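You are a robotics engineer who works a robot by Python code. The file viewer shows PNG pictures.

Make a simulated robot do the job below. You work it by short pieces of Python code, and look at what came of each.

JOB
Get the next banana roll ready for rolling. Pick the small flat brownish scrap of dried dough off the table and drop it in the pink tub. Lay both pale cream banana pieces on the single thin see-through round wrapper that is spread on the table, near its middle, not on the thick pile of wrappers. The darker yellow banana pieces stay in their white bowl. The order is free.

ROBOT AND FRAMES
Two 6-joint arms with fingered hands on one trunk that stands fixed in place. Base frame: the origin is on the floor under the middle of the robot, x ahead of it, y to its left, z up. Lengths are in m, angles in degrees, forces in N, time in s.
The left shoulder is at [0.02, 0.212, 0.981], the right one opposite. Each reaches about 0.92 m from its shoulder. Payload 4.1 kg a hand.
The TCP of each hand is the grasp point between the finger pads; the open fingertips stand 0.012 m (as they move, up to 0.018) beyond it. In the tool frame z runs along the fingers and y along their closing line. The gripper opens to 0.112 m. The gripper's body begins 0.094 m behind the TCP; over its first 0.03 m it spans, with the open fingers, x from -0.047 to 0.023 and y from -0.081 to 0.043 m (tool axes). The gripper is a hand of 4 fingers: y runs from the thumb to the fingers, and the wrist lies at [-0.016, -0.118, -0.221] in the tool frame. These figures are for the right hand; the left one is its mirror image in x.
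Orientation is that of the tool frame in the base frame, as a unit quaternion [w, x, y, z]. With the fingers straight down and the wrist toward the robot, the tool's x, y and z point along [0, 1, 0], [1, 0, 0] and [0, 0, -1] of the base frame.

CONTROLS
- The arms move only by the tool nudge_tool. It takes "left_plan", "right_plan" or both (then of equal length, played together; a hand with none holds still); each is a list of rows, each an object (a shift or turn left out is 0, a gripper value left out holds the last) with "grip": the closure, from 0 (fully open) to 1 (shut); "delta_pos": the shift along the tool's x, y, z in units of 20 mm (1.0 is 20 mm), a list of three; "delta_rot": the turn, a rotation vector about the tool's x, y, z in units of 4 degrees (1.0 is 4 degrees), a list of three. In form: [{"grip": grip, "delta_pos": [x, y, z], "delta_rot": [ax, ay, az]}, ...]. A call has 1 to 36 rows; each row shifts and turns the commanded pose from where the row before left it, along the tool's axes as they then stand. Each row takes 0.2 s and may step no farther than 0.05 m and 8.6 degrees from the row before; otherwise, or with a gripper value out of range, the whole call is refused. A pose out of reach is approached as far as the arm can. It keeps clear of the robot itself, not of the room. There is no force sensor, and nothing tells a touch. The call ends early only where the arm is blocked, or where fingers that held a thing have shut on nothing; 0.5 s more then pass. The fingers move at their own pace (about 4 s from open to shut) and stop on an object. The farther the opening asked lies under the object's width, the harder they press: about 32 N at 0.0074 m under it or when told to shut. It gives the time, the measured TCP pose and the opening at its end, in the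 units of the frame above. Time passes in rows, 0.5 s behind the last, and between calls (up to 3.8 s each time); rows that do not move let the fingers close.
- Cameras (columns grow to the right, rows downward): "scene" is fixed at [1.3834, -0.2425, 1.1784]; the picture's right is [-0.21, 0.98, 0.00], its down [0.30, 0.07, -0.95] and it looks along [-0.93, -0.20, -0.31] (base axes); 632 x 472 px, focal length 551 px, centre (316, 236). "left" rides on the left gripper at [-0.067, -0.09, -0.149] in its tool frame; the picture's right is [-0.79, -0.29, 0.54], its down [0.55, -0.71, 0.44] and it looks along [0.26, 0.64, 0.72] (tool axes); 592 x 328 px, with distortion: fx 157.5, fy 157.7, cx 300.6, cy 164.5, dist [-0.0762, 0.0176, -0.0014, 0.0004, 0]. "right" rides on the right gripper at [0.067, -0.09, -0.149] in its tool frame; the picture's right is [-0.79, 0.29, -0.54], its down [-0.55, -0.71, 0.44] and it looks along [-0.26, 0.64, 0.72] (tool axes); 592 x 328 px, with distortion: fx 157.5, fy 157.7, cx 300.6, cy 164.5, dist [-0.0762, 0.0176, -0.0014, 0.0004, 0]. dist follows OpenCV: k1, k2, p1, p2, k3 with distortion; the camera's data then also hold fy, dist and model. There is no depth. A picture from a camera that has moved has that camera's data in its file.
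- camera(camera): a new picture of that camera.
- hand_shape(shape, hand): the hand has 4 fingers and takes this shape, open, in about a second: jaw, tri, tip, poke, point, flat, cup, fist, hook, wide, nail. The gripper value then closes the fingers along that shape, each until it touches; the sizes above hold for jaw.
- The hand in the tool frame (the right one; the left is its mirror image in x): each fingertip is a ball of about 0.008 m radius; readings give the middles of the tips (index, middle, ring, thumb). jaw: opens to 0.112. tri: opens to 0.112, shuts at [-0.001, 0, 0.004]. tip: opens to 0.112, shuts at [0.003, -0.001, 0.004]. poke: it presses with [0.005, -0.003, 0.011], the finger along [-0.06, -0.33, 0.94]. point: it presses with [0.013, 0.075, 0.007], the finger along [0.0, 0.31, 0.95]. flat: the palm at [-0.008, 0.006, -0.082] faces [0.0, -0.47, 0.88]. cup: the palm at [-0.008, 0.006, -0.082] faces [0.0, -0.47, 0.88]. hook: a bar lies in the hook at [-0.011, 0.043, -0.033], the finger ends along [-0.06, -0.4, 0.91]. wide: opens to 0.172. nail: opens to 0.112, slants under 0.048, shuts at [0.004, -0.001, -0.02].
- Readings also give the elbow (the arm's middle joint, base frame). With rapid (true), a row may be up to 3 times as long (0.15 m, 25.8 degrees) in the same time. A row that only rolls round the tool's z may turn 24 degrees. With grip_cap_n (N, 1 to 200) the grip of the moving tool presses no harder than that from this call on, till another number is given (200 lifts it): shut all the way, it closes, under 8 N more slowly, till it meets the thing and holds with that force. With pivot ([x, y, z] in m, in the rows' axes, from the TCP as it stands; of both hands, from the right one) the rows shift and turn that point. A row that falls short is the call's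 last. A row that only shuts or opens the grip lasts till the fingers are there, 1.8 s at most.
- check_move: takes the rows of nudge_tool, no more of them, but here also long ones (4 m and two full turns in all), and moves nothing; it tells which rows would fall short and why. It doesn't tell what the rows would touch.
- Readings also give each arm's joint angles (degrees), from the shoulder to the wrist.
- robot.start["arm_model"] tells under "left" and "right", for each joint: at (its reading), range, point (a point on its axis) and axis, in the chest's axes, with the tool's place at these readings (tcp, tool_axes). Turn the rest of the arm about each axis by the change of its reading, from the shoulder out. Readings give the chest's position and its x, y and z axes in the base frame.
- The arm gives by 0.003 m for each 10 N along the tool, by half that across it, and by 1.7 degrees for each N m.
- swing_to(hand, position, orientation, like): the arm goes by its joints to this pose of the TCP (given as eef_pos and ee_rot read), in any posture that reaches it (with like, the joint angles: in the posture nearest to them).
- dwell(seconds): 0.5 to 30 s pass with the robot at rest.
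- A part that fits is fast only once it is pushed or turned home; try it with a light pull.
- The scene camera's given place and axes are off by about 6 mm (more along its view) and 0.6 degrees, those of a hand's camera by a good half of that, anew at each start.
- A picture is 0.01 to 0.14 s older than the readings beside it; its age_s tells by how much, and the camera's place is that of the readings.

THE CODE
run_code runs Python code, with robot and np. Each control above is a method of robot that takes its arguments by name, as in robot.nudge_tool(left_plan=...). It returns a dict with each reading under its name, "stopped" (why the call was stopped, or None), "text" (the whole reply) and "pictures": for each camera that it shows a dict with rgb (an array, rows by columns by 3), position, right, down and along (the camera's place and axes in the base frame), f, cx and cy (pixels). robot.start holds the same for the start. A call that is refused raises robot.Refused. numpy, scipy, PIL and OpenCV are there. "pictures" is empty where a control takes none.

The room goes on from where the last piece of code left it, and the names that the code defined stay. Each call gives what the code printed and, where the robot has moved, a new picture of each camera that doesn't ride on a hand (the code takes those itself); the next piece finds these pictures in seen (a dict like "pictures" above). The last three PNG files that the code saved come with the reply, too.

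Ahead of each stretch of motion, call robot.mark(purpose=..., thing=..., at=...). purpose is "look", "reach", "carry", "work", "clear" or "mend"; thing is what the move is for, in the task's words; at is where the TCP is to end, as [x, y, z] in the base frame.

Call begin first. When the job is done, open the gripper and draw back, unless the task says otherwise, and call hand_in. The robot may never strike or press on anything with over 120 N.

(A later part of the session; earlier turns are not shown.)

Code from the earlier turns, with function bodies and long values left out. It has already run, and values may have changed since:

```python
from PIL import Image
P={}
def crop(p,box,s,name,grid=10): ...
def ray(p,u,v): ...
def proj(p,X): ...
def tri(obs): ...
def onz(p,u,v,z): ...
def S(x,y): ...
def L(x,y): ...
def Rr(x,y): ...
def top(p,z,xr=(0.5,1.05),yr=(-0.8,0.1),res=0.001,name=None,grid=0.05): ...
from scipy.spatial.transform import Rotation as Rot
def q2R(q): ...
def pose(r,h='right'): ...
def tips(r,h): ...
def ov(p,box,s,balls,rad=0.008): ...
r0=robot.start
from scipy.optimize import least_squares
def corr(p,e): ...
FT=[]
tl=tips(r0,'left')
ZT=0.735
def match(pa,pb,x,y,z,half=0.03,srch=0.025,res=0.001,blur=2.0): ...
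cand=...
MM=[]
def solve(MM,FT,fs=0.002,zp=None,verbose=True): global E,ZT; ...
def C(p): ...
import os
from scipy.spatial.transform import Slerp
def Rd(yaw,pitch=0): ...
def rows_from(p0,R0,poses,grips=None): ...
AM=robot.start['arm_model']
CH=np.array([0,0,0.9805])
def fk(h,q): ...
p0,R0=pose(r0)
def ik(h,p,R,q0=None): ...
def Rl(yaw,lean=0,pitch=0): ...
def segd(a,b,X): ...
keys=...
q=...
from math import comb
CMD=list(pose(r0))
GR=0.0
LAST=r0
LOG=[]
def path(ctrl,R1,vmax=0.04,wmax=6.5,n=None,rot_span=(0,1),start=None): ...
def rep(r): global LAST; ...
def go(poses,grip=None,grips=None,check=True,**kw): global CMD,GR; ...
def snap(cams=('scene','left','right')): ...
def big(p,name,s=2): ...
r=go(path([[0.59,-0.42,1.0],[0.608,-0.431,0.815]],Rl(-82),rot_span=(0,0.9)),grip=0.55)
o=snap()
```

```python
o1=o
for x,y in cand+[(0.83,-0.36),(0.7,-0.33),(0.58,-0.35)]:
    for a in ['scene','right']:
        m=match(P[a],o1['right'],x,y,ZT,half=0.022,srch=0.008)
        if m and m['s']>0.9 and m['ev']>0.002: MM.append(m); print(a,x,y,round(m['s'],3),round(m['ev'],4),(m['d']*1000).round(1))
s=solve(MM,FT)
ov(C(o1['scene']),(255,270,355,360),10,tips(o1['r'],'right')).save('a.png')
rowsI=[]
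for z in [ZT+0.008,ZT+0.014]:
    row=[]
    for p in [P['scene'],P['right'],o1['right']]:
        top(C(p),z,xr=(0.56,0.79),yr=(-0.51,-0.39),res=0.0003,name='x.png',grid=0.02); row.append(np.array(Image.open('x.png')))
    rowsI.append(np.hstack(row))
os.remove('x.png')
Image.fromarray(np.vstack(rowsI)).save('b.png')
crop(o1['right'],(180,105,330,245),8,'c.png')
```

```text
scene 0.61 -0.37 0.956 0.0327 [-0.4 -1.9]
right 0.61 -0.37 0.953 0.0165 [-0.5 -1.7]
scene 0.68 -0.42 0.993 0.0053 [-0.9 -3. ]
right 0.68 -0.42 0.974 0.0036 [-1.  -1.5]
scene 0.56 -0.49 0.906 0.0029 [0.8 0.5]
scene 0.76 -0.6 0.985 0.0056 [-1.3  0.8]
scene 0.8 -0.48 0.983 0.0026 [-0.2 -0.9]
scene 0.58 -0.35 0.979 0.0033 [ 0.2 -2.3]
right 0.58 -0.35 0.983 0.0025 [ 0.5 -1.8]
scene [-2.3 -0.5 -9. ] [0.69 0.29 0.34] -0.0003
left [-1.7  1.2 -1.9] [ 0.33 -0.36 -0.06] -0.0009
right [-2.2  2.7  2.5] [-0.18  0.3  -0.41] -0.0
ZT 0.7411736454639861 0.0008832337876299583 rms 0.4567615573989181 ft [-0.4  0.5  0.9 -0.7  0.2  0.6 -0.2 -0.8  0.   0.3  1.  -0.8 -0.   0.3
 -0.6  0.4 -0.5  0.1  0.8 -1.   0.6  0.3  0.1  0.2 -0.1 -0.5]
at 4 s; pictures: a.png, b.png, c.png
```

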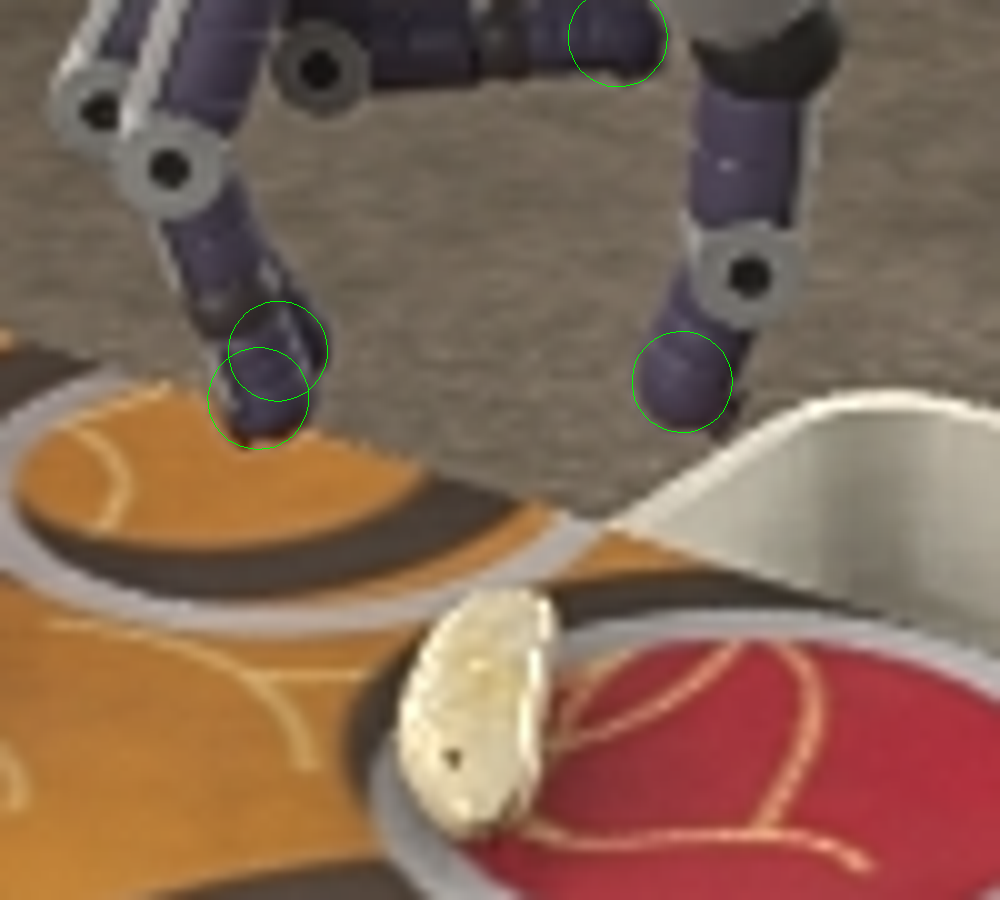

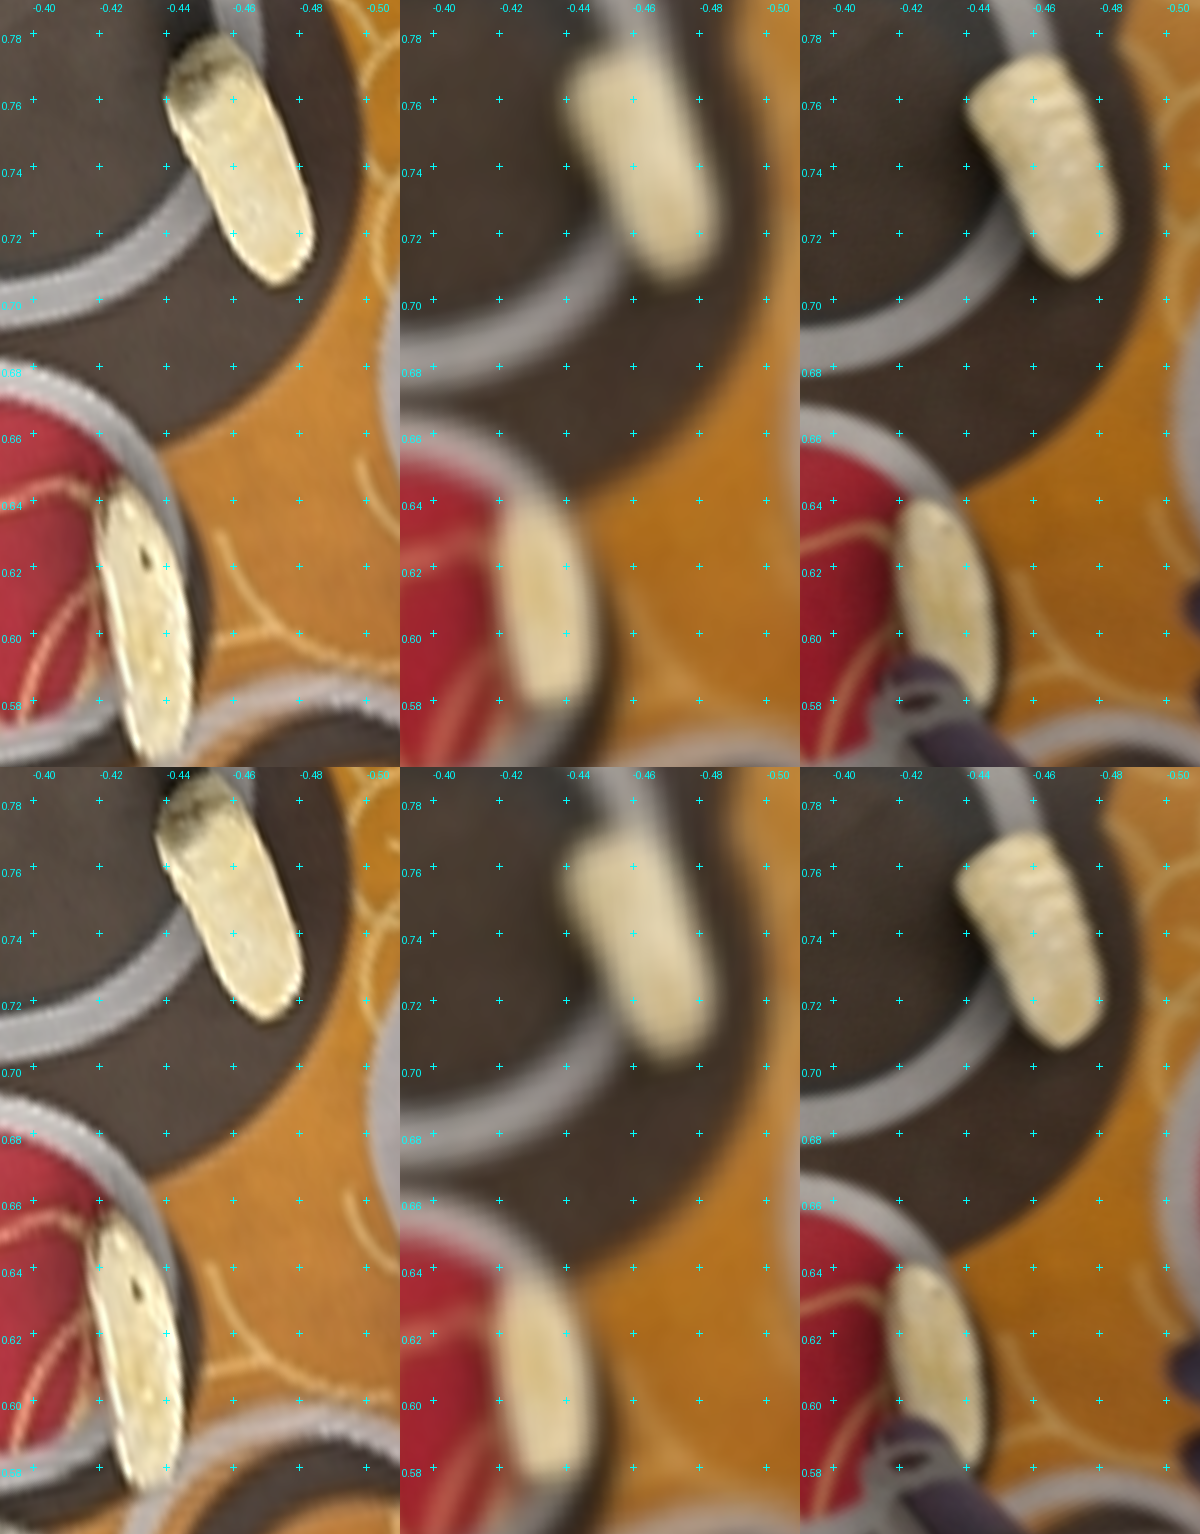

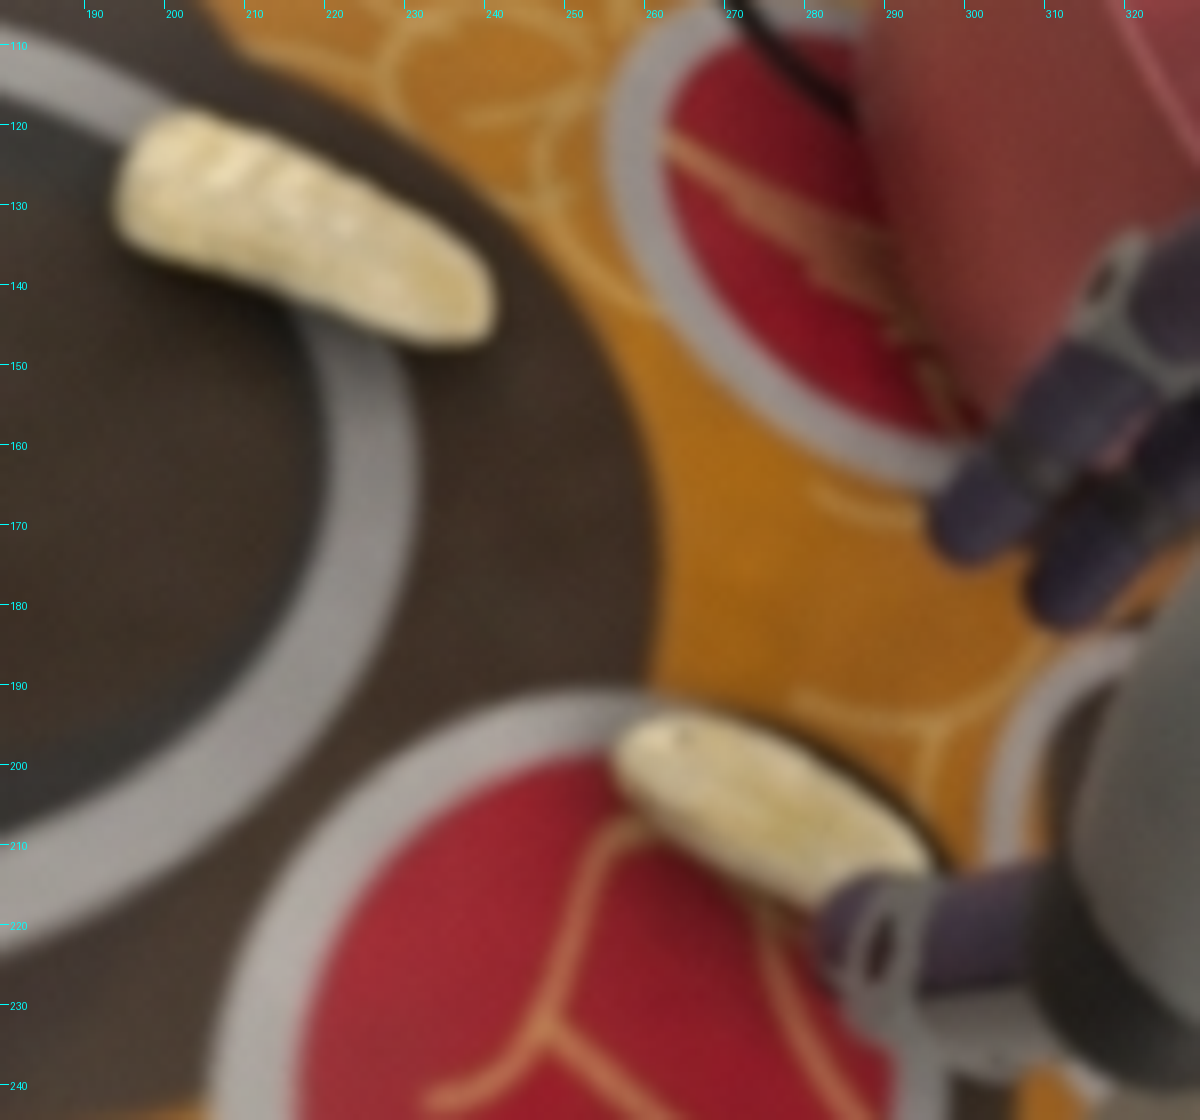

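```python
CMD[0]=CMD[0]+0.8*(pose(LAST)[0]-CMD[0])
robot.mark(purpose='reach',thing='near pale cream banana piece',at=[0.609,-0.433,0.7555])
r=go(path([[0.609,-0.433,0.7555]],Rl(-80.5),n=6),grip=0.62)
r=go([tuple(CMD)],grips=[1.0],grip_cap_n=6)
o=snap()
crop(o['scene'],(240,260,380,380),7,'a.png',20); crop(o['right'],(230,130,380,260),7,'b.png')
```

```text
t 5.8 stopped None pos [ 0.6075 -0.4314  0.7551] err mm [-1.5  1.6 -0.4] rot err [-0.1  -0.12  0.1 ] w 0.042
 tips [[0.0092, 0.0292, 0.0052], [-0.0118, 0.0291, 0.0046], [-0.027, -0.0215, -0.0448], [0.0004, -0.0296, 0.0032]] q [9.1, 52.1, 0.0, 91.6, -80.3, 55.0, 131.9]
t 7.5 stopped None pos [ 0.6078 -0.4309  0.7563] err mm [-1.2  2.1  0.8] rot err [-0.1  -0.12 -0.02] w 0.0149
 tips [[0.007, 0.0129, 0.0049], [-0.0105, 0.0157, 0.0041], [-0.0266, -0.0237, -0.0512], [-0.0007, -0.0188, 0.0029]] q [9.1, 52.0, 0.0, 91.6, -80.3, 55.0, 131.9]
at 8 s; pictures: scene, a.png, b.png
```

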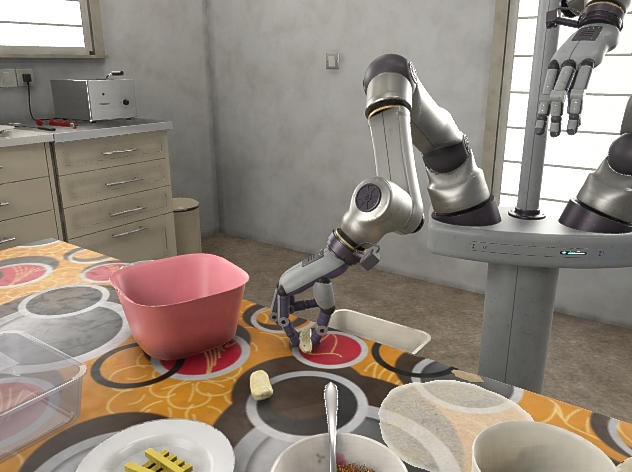

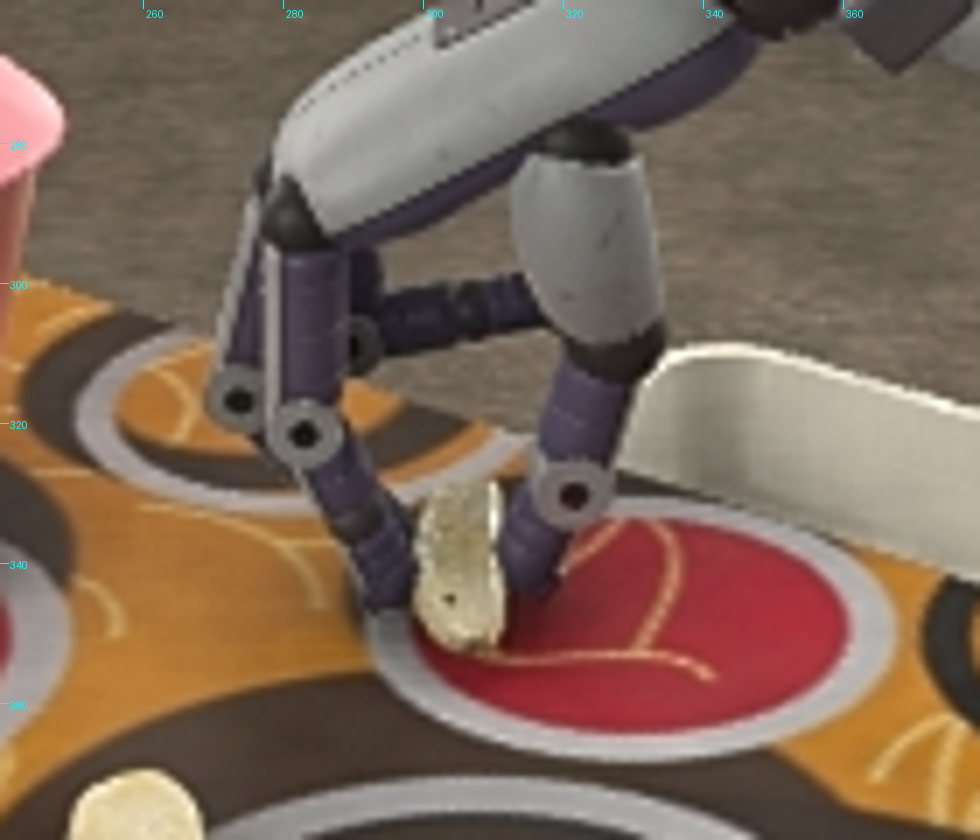

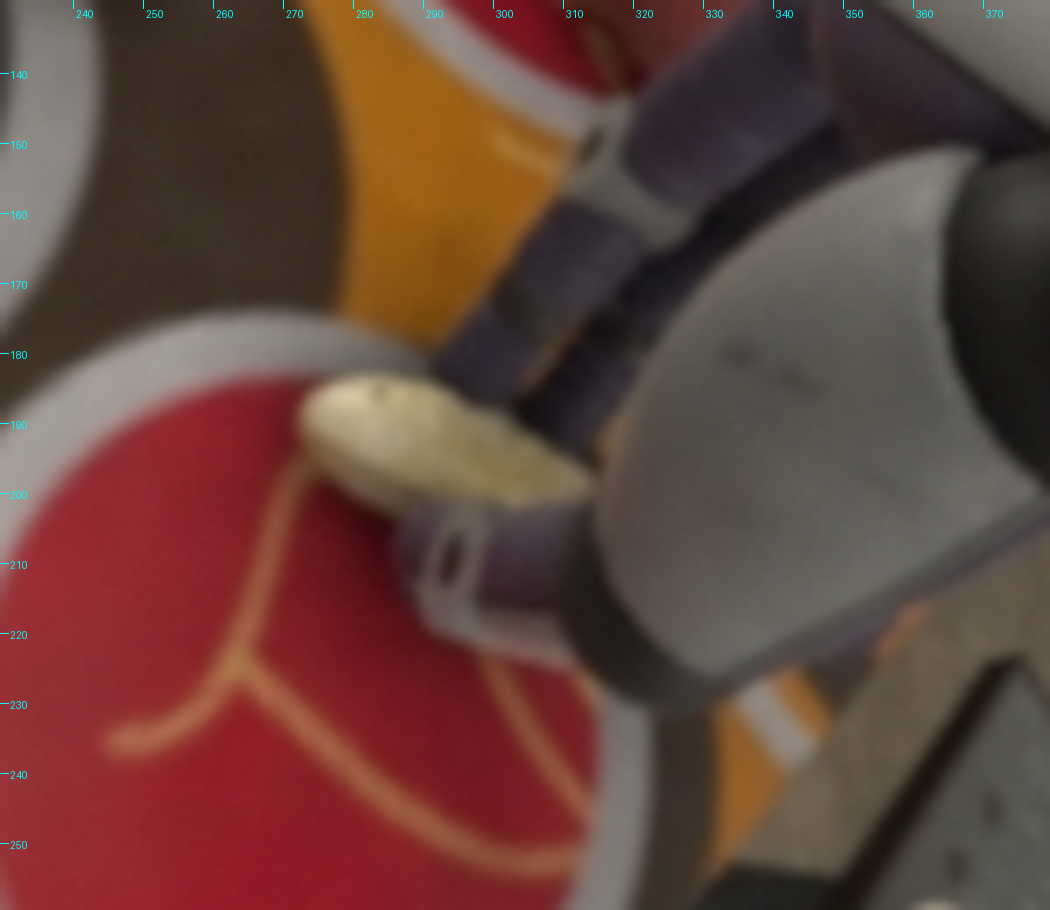

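```python
o2=o
CMD[0]=CMD[0]-np.array([1.6,-1.4,-0.5])/1000
WC=np.array([0.765,-0.193]); ydir=Rl(-23)[:2,1]
W1=np.r_[WC-0.023*ydir,0.7575]
robot.mark(purpose='carry',thing='near pale cream banana piece',at=W1.tolist())
p=CMD[0]
r=go(path([p+[0,0,0.075],W1+[-0.01,-0.015,0.06],W1+[0,0,0.012]],Rl(-23),vmax=0.032,rot_span=(0.08,0.92)),grip_cap_n=3)
o=snap(); o3=o
crop(o['scene'],(370,320,550,472),6,'a.png',20); big(o['right'],'b.png')
```

```text
t 11.2 stopped None pos [ 0.7416 -0.1839  0.7691] err mm [-2.2  0.1 -0.4] rot err [-0.13 -0.22  0.1 ] w 0.0127
 tips [[0.0066, 0.013, 0.005], [-0.0105, 0.0157, 0.0041], [-0.0257, -0.0227, -0.0559], [0.0001, -0.0187, 0.0045]] q [-6.3, 63.7, 0.0, 74.6, -82.2, 34.0, 92.1]
at 11 s; pictures: scene, a.png, b.png
```

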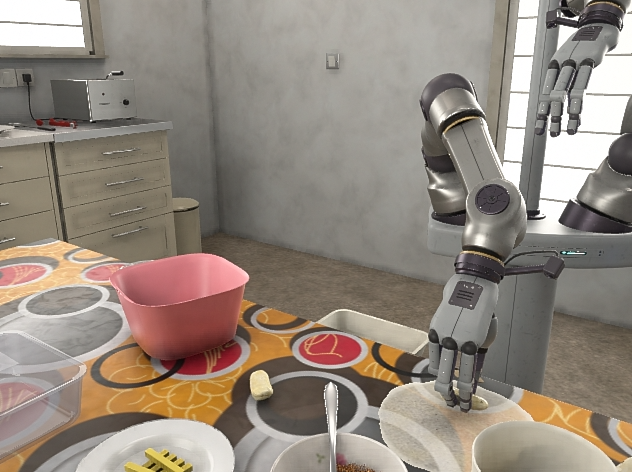

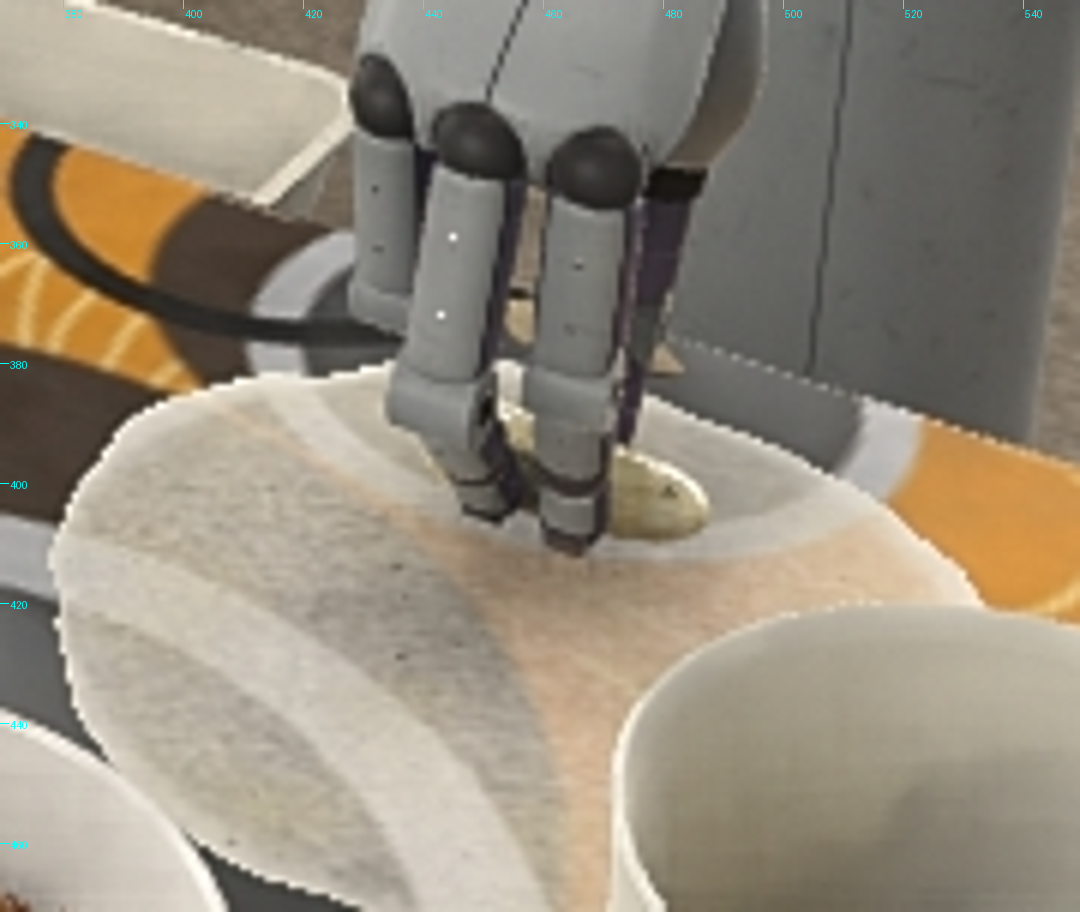

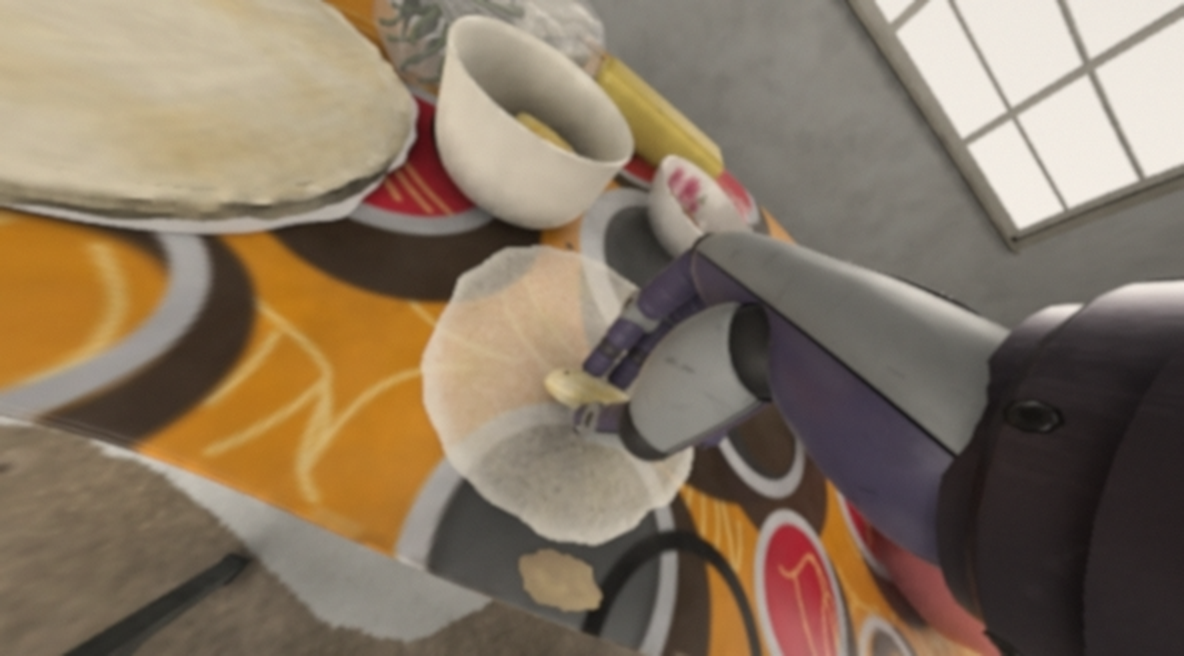

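```python
r=go(path([W1],Rl(-23),n=3))
robot.mark(purpose='clear',thing='near pale cream banana piece',at=(W1+[0,0,0.04]).tolist())
r=go([tuple(CMD)],grips=[0.64])
o4=snap()
crop(o4['scene'],(370,320,550,472),6,'a.png',20); crop(o4['right'],(200,110,380,328),5,'b.png',20)
```

```text
t 12.1 stopped None pos [ 0.7427 -0.1838  0.7581] err mm [-1.1  0.2  0.6] rot err [-0.13 -0.22  0.1 ] w 0.0127
 tips [[0.0066, 0.013, 0.005], [-0.0105, 0.0157, 0.0041], [-0.0257, -0.0227, -0.0559], [0.0001, -0.0187, 0.0045]] q [-5.9, 64.8, 0.0, 74.2, -83.6, 33.6, 93.4]
t 13.5 stopped None pos [ 0.7427 -0.1838  0.7585] err mm [-1.1  0.2  1. ] rot err [-0.13 -0.22  0.1 ] w 0.0403
 tips [[0.0092, 0.0283, 0.0047], [-0.0113, 0.0285, 0.0038], [-0.0272, -0.0217, -0.0462], [0.0001, -0.0292, 0.0024]] q [-5.9, 64.8, 0.0, 74.2, -83.7, 33.6, 93.4]
at 14 s; pictures: scene, a.png, b.png
```

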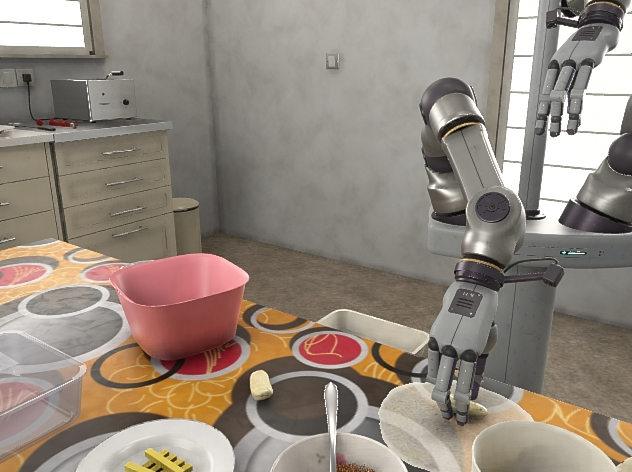

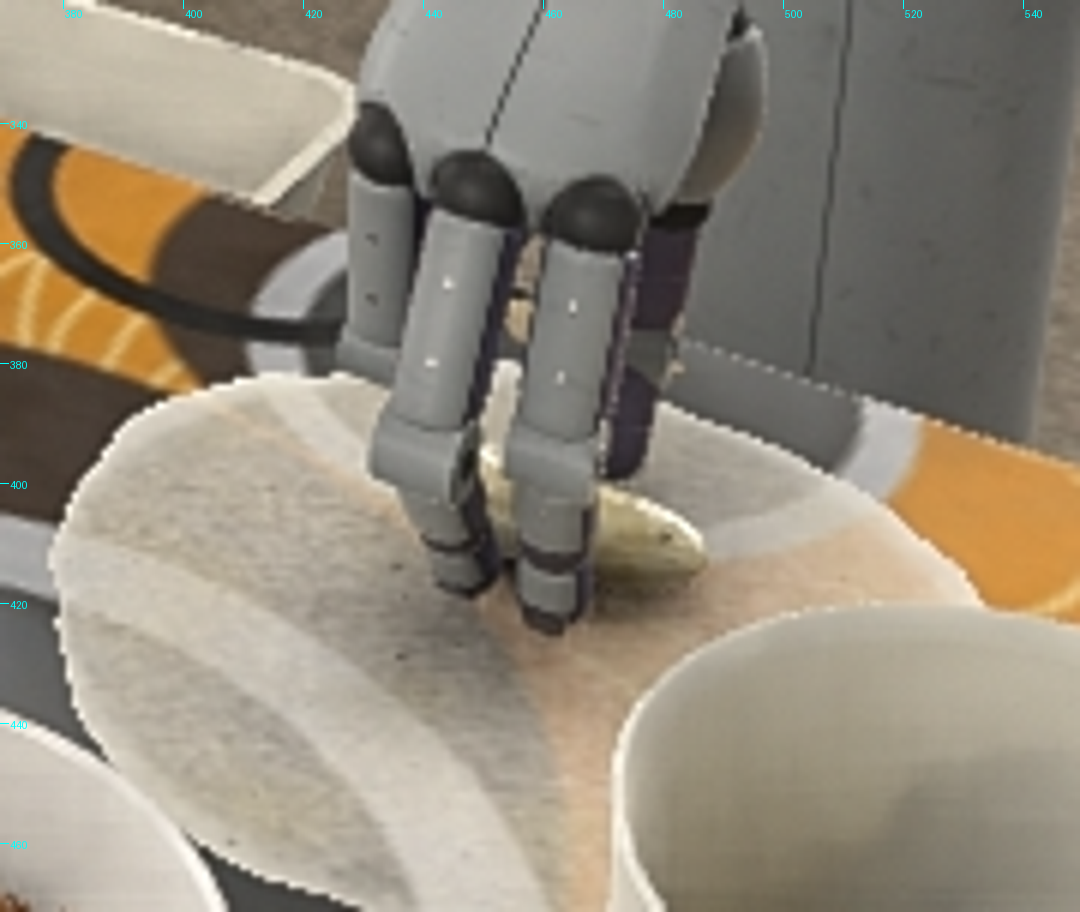

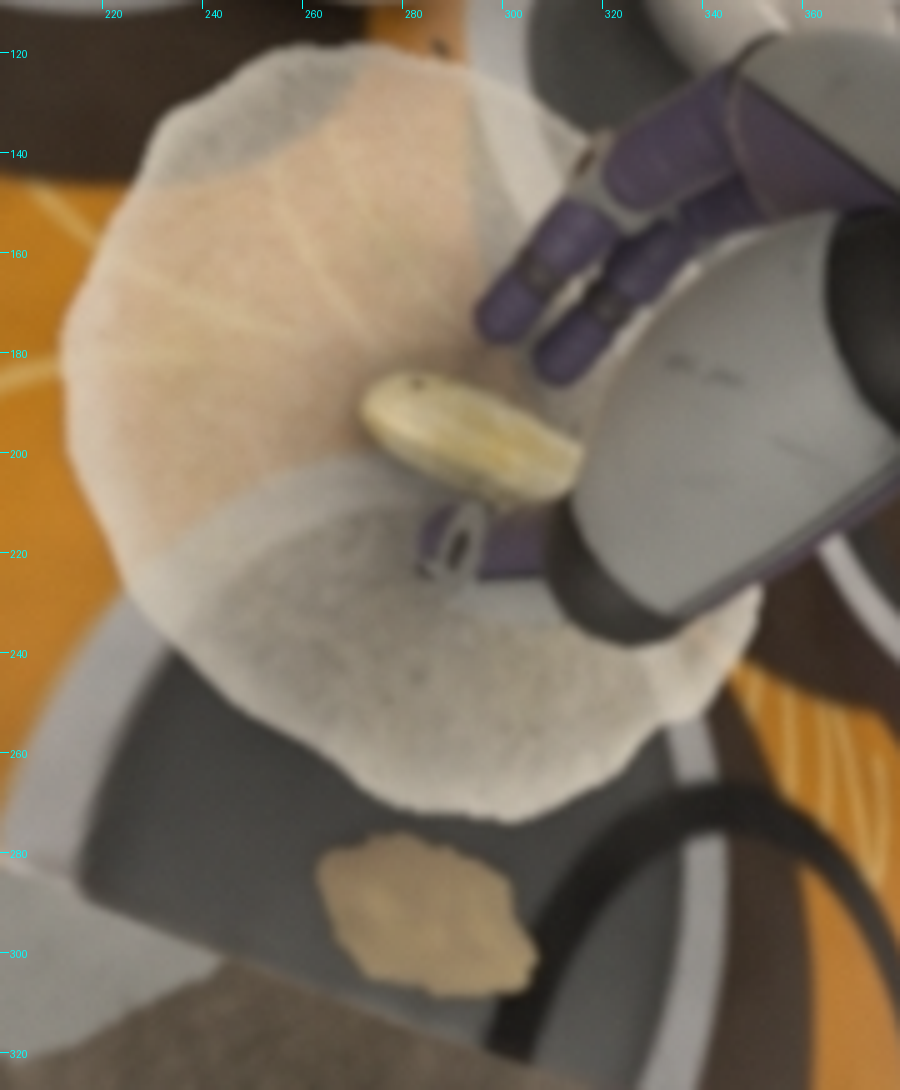

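```python
B=np.array([0.742,-0.4625,0.7548]); RB=Rl(-69,8)
robot.mark(purpose='reach',thing='far pale cream banana piece',at=B.tolist())
p=CMD[0]
pp=path([p+[0,0,0.045],p+[0,0,0.075],[0.67,-0.36,0.81],B+[0,0,0.06],B+[0,0,0.025]],RB,vmax=0.036,rot_span=(0.12,0.92))
print(np.array([x for x,_ in pp]).round(3))
r=go(pp,grip=0.60)
o5=snap()
ov(C(o5['scene']),(210,320,320,420),9,tips(o5['r'],'right')).save('a.png'); crop(o5['right'],(220,130,380,260),6,'b.png',20)
top(C(o5['right']),ZT+0.008,xr=(0.68,0.80),yr=(-0.52,-0.40),res=0.0002,name='c.png',grid=0.02)
```

```text
[[ 0.744 -0.184  0.762]
 [ 0.743 -0.185  0.776]
 [ 0.74  -0.194  0.793]
 [ 0.734 -0.216  0.806]
 [ 0.727 -0.245  0.811]
 [ 0.722 -0.278  0.814]
 [ 0.719 -0.313  0.814]
 [ 0.718 -0.347  0.812]
 [ 0.72  -0.381  0.81 ]
 [ 0.724 -0.411  0.806]
 [ 0.73  -0.435  0.801]
 [ 0.737 -0.453  0.794]
 [ 0.741 -0.462  0.784]
 [ 0.742 -0.462  0.78 ]]
t 16.6 stopped None pos [ 0.7412 -0.4626  0.7825] err mm [-0.8 -0.1  2.7] rot err [ 0.29 -0.13 -0.  ] w 0.044
 tips [[0.0095, 0.0298, 0.0049], [-0.0103, 0.0298, 0.0039], [-0.0272, -0.0217, -0.0462], [-0.0002, -0.0312, 0.002]] q [10.3, 67.1, 0.0, 48.8, -65.6, 49.4, 96.8]
at 17 s; pictures: scene, a.png, b.png, c.png
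```

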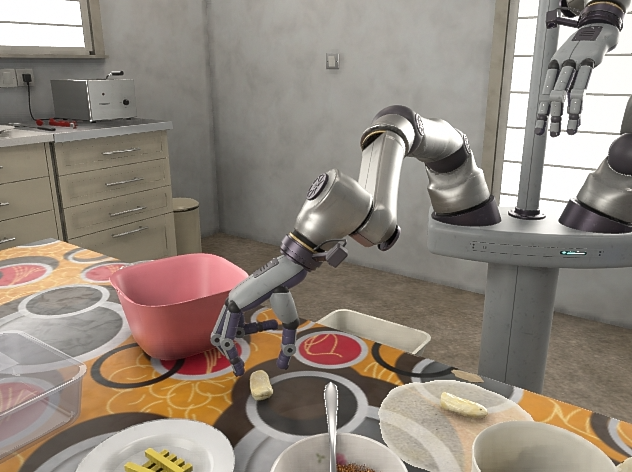

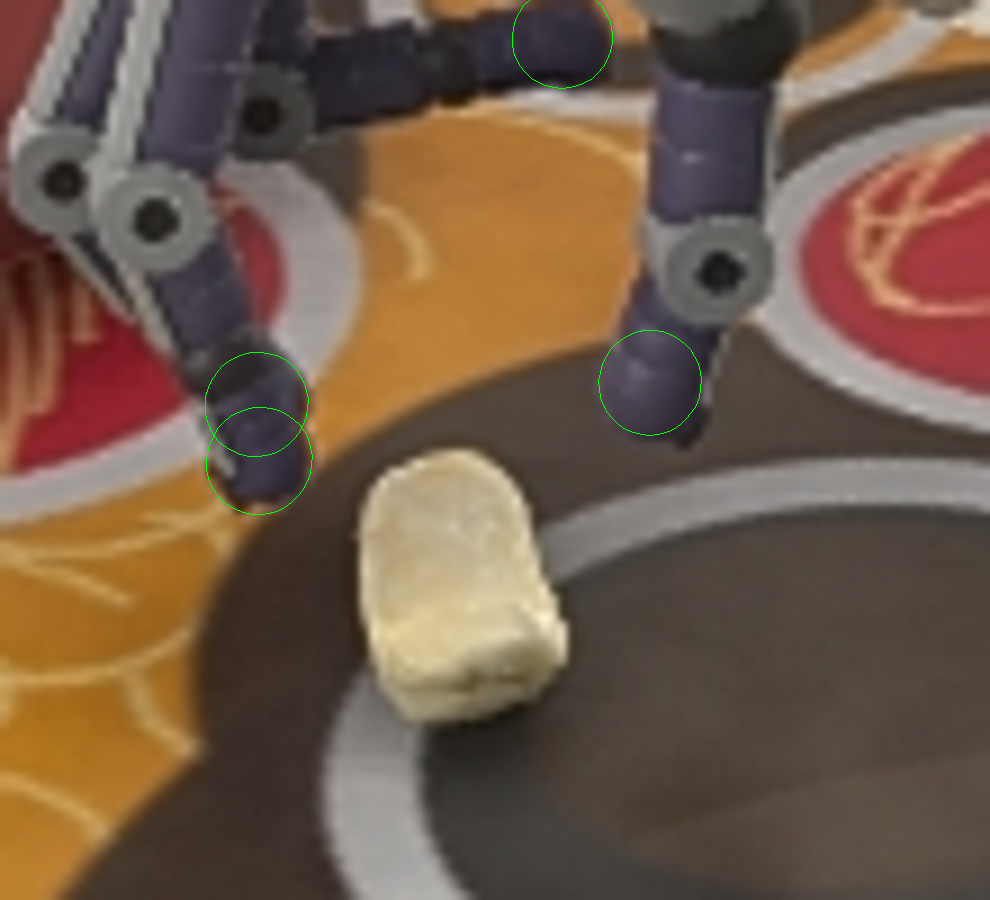

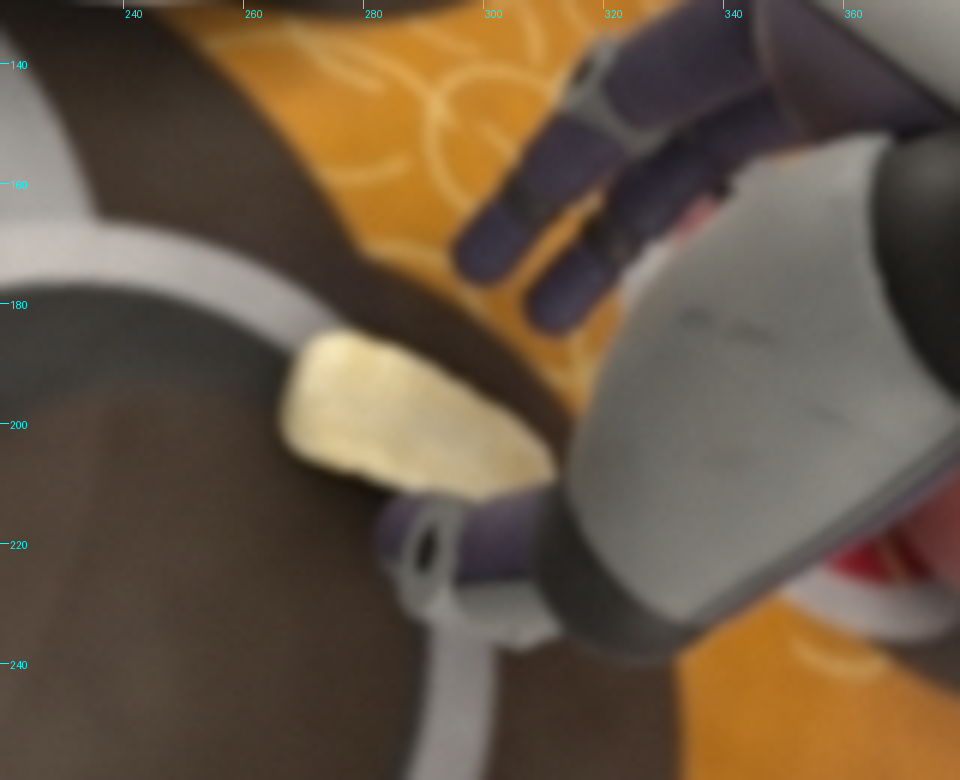

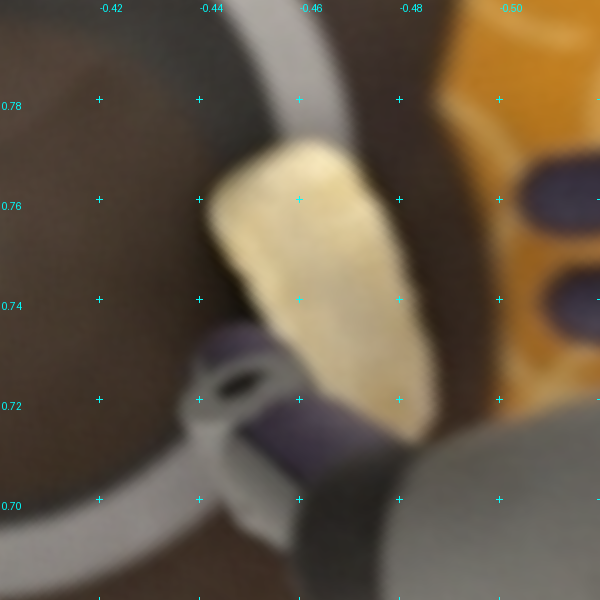

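```python
B=np.array([0.7425,-0.4635,0.7543]); RB=Rl(-68,8)
r=go(path([B],RB,n=4),grip=0.64)
r=go([tuple(CMD)],grips=[1.0],grip_cap_n=3)
o6=snap()
ov(C(o6['scene']),(210,320,320,420),9,tips(o6['r'],'right')).save('a.png'); crop(o6['right'],(220,130,380,260),6,'b.png',20)
row=[]
for p in [o6['scene'],o6['left'],o4['right']]:
    top(C(p),ZT+0.009,xr=(0.65,0.88),yr=(-0.30,-0.08),res=0.0005,name='c.png',grid=0.02); row.append(np.array(Image.open('c.png')))
Image.fromarray(np.hstack(row)).save('c.png')
```

```text
t 17.8 stopped None pos [ 0.7431 -0.4645  0.7557] err mm [ 0.6 -1.   1.4] rot err [ 0.12 -0.15 -0.07] w 0.0402
 tips [[0.0088, 0.0285, 0.0046], [-0.0124, 0.028, 0.0039], [-0.0275, -0.0214, -0.0448], [0.0002, -0.029, 0.0035]] q [11.5, 69.2, 0.0, 49.1, -67.7, 46.9, 98.2]
t 19.3 stopped None pos [ 0.7429 -0.4641  0.7557] err mm [ 0.4 -0.6  1.4] rot err [ 0.11 -0.15  0.04] w 0.0208
 tips [[0.0068, 0.0159, 0.0047], [-0.0107, 0.0183, 0.0043], [-0.0268, -0.0233, -0.0511], [0.0, -0.0219, 0.003]] q [11.5, 69.2, 0.0, 49.2, -67.7, 46.9, 98.4]
at 19 s; pictures: scene, a.png, b.png, c.png
```

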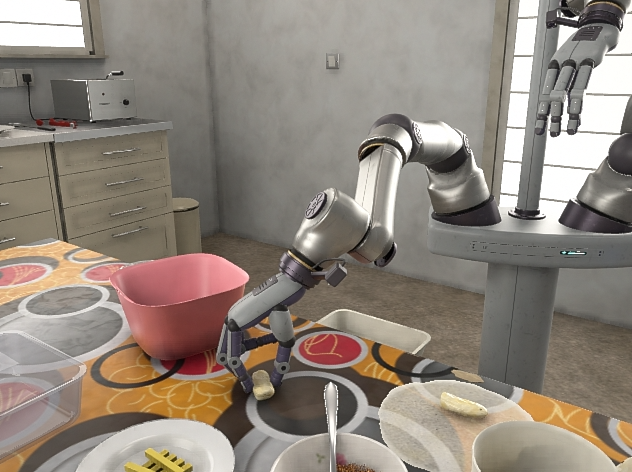

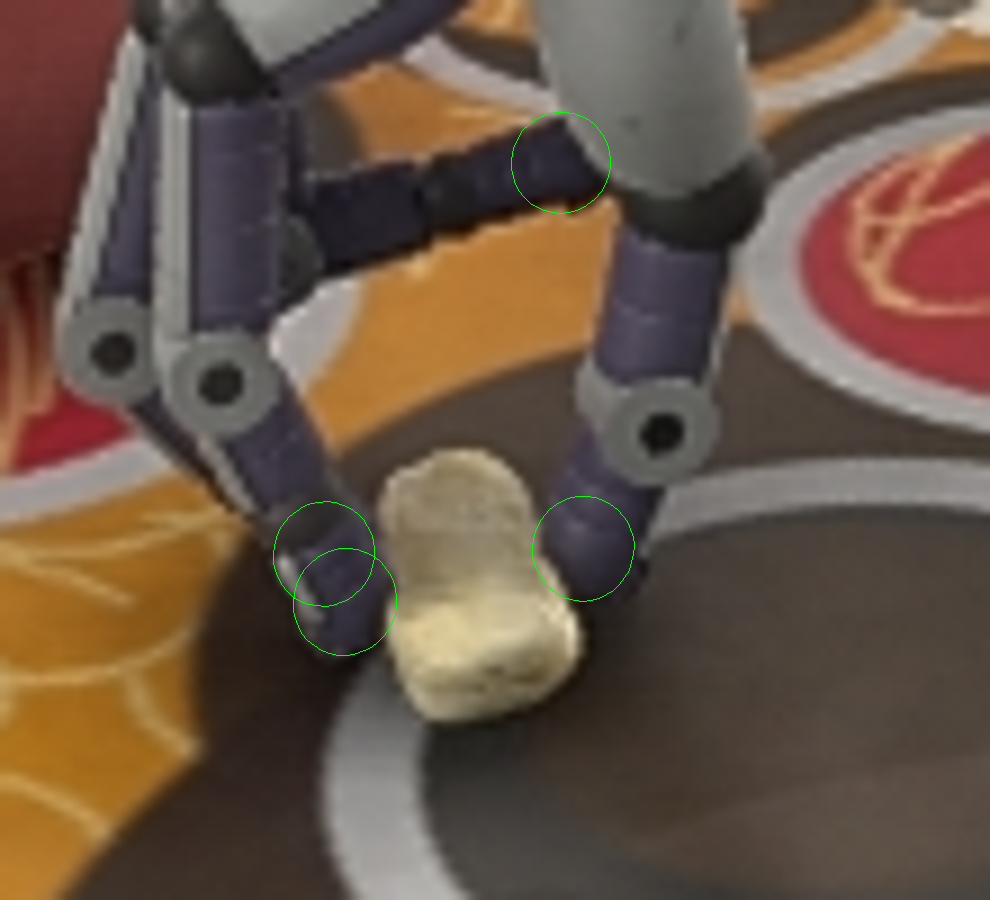

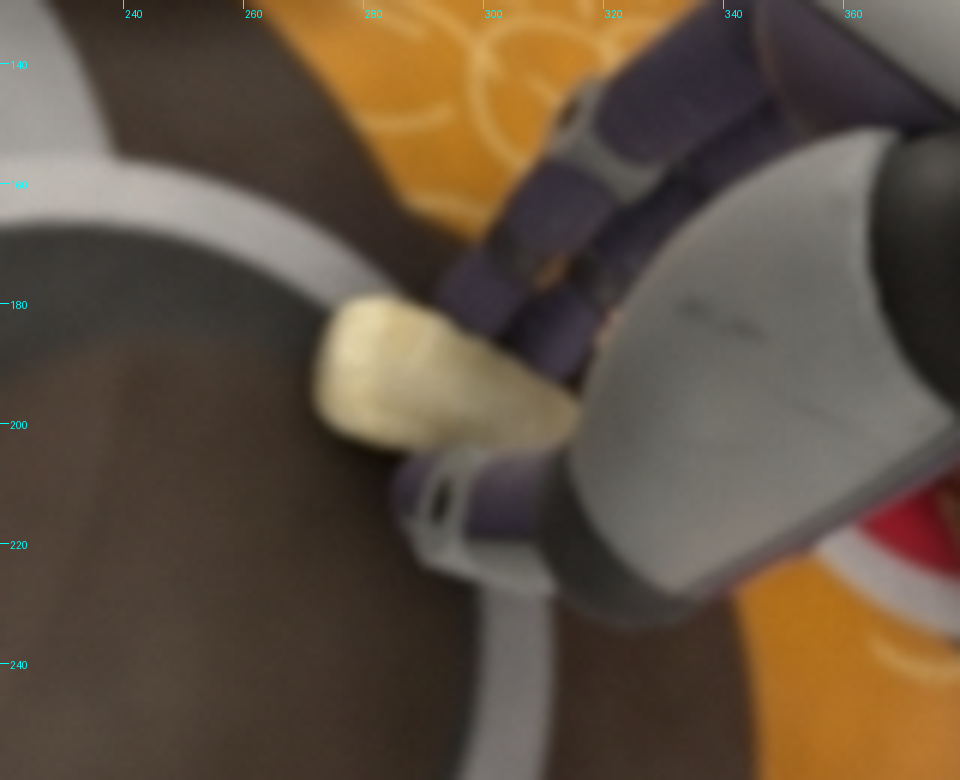

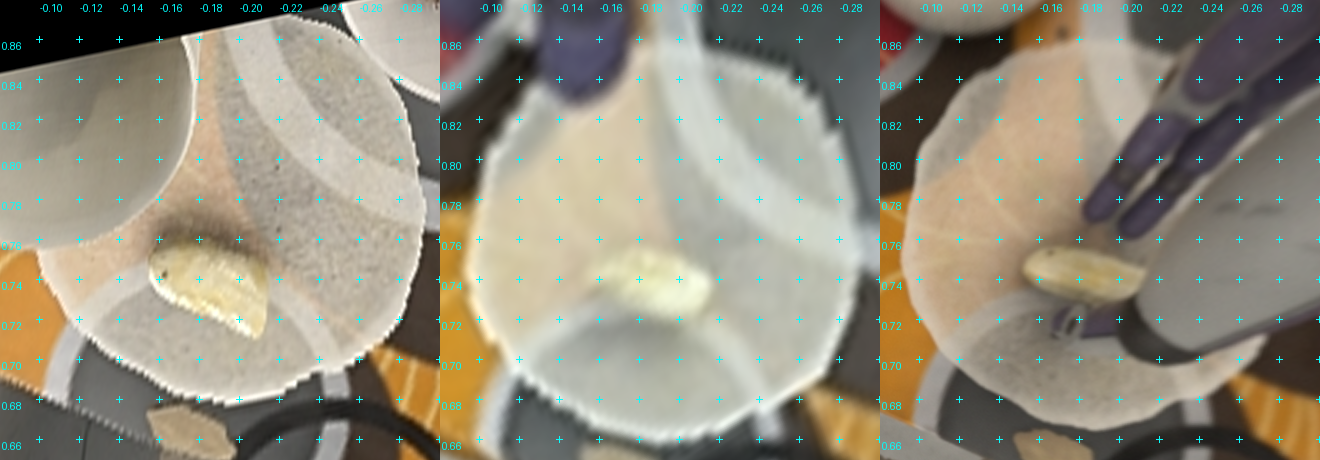

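```python
W2=np.array([0.790,-0.199,0.7565]); RW2=Rl(-20,8)
p=CMD[0]
pp=path([p+[0,0,0.06],[0.69,-0.36,0.82],W2+[-0.005,-0.005,0.07],W2+[0,0,0.014]],RW2,vmax=0.03,rot_span=(0.08,0.9))
def boxd(p,R,X,lo=(-0.052,-0.06,-0.142),hi=(0.026,0.06,0.012)):
    l=R.T@(np.array(X)-p); return np.linalg.norm(l-np.clip(l,lo,hi))
print('spoon clearance',min(boxd(p_,R_,[0.822,-0.346,0.818]) for p_,R_ in pp))
robot.mark(purpose='carry',thing='far pale cream banana piece',at=W2.tolist())
r=go(pp)
o7=snap()
crop(o7['scene'],(370,320,550,472),6,'a.png',20); crop(o7['right'],(200,110,380,328),5,'b.png',20)
```

```text
spoon clearance 0.02356543195368732
t 23.0 stopped None pos [ 0.7893 -0.1988  0.7715] err mm [-0.7  0.2  1. ] rot err [ 0.17 -0.04  0.02] w 0.0213
 tips [[0.0068, 0.0159, 0.0047], [-0.0107, 0.0183, 0.0043], [-0.0271, -0.0235, -0.0548], [0.0, -0.0219, 0.003]] q [-3.7, 69.4, 0.0, 56.7, -60.1, 27.8, 68.0]
at 23 s; pictures: scene, a.png, b.png
```

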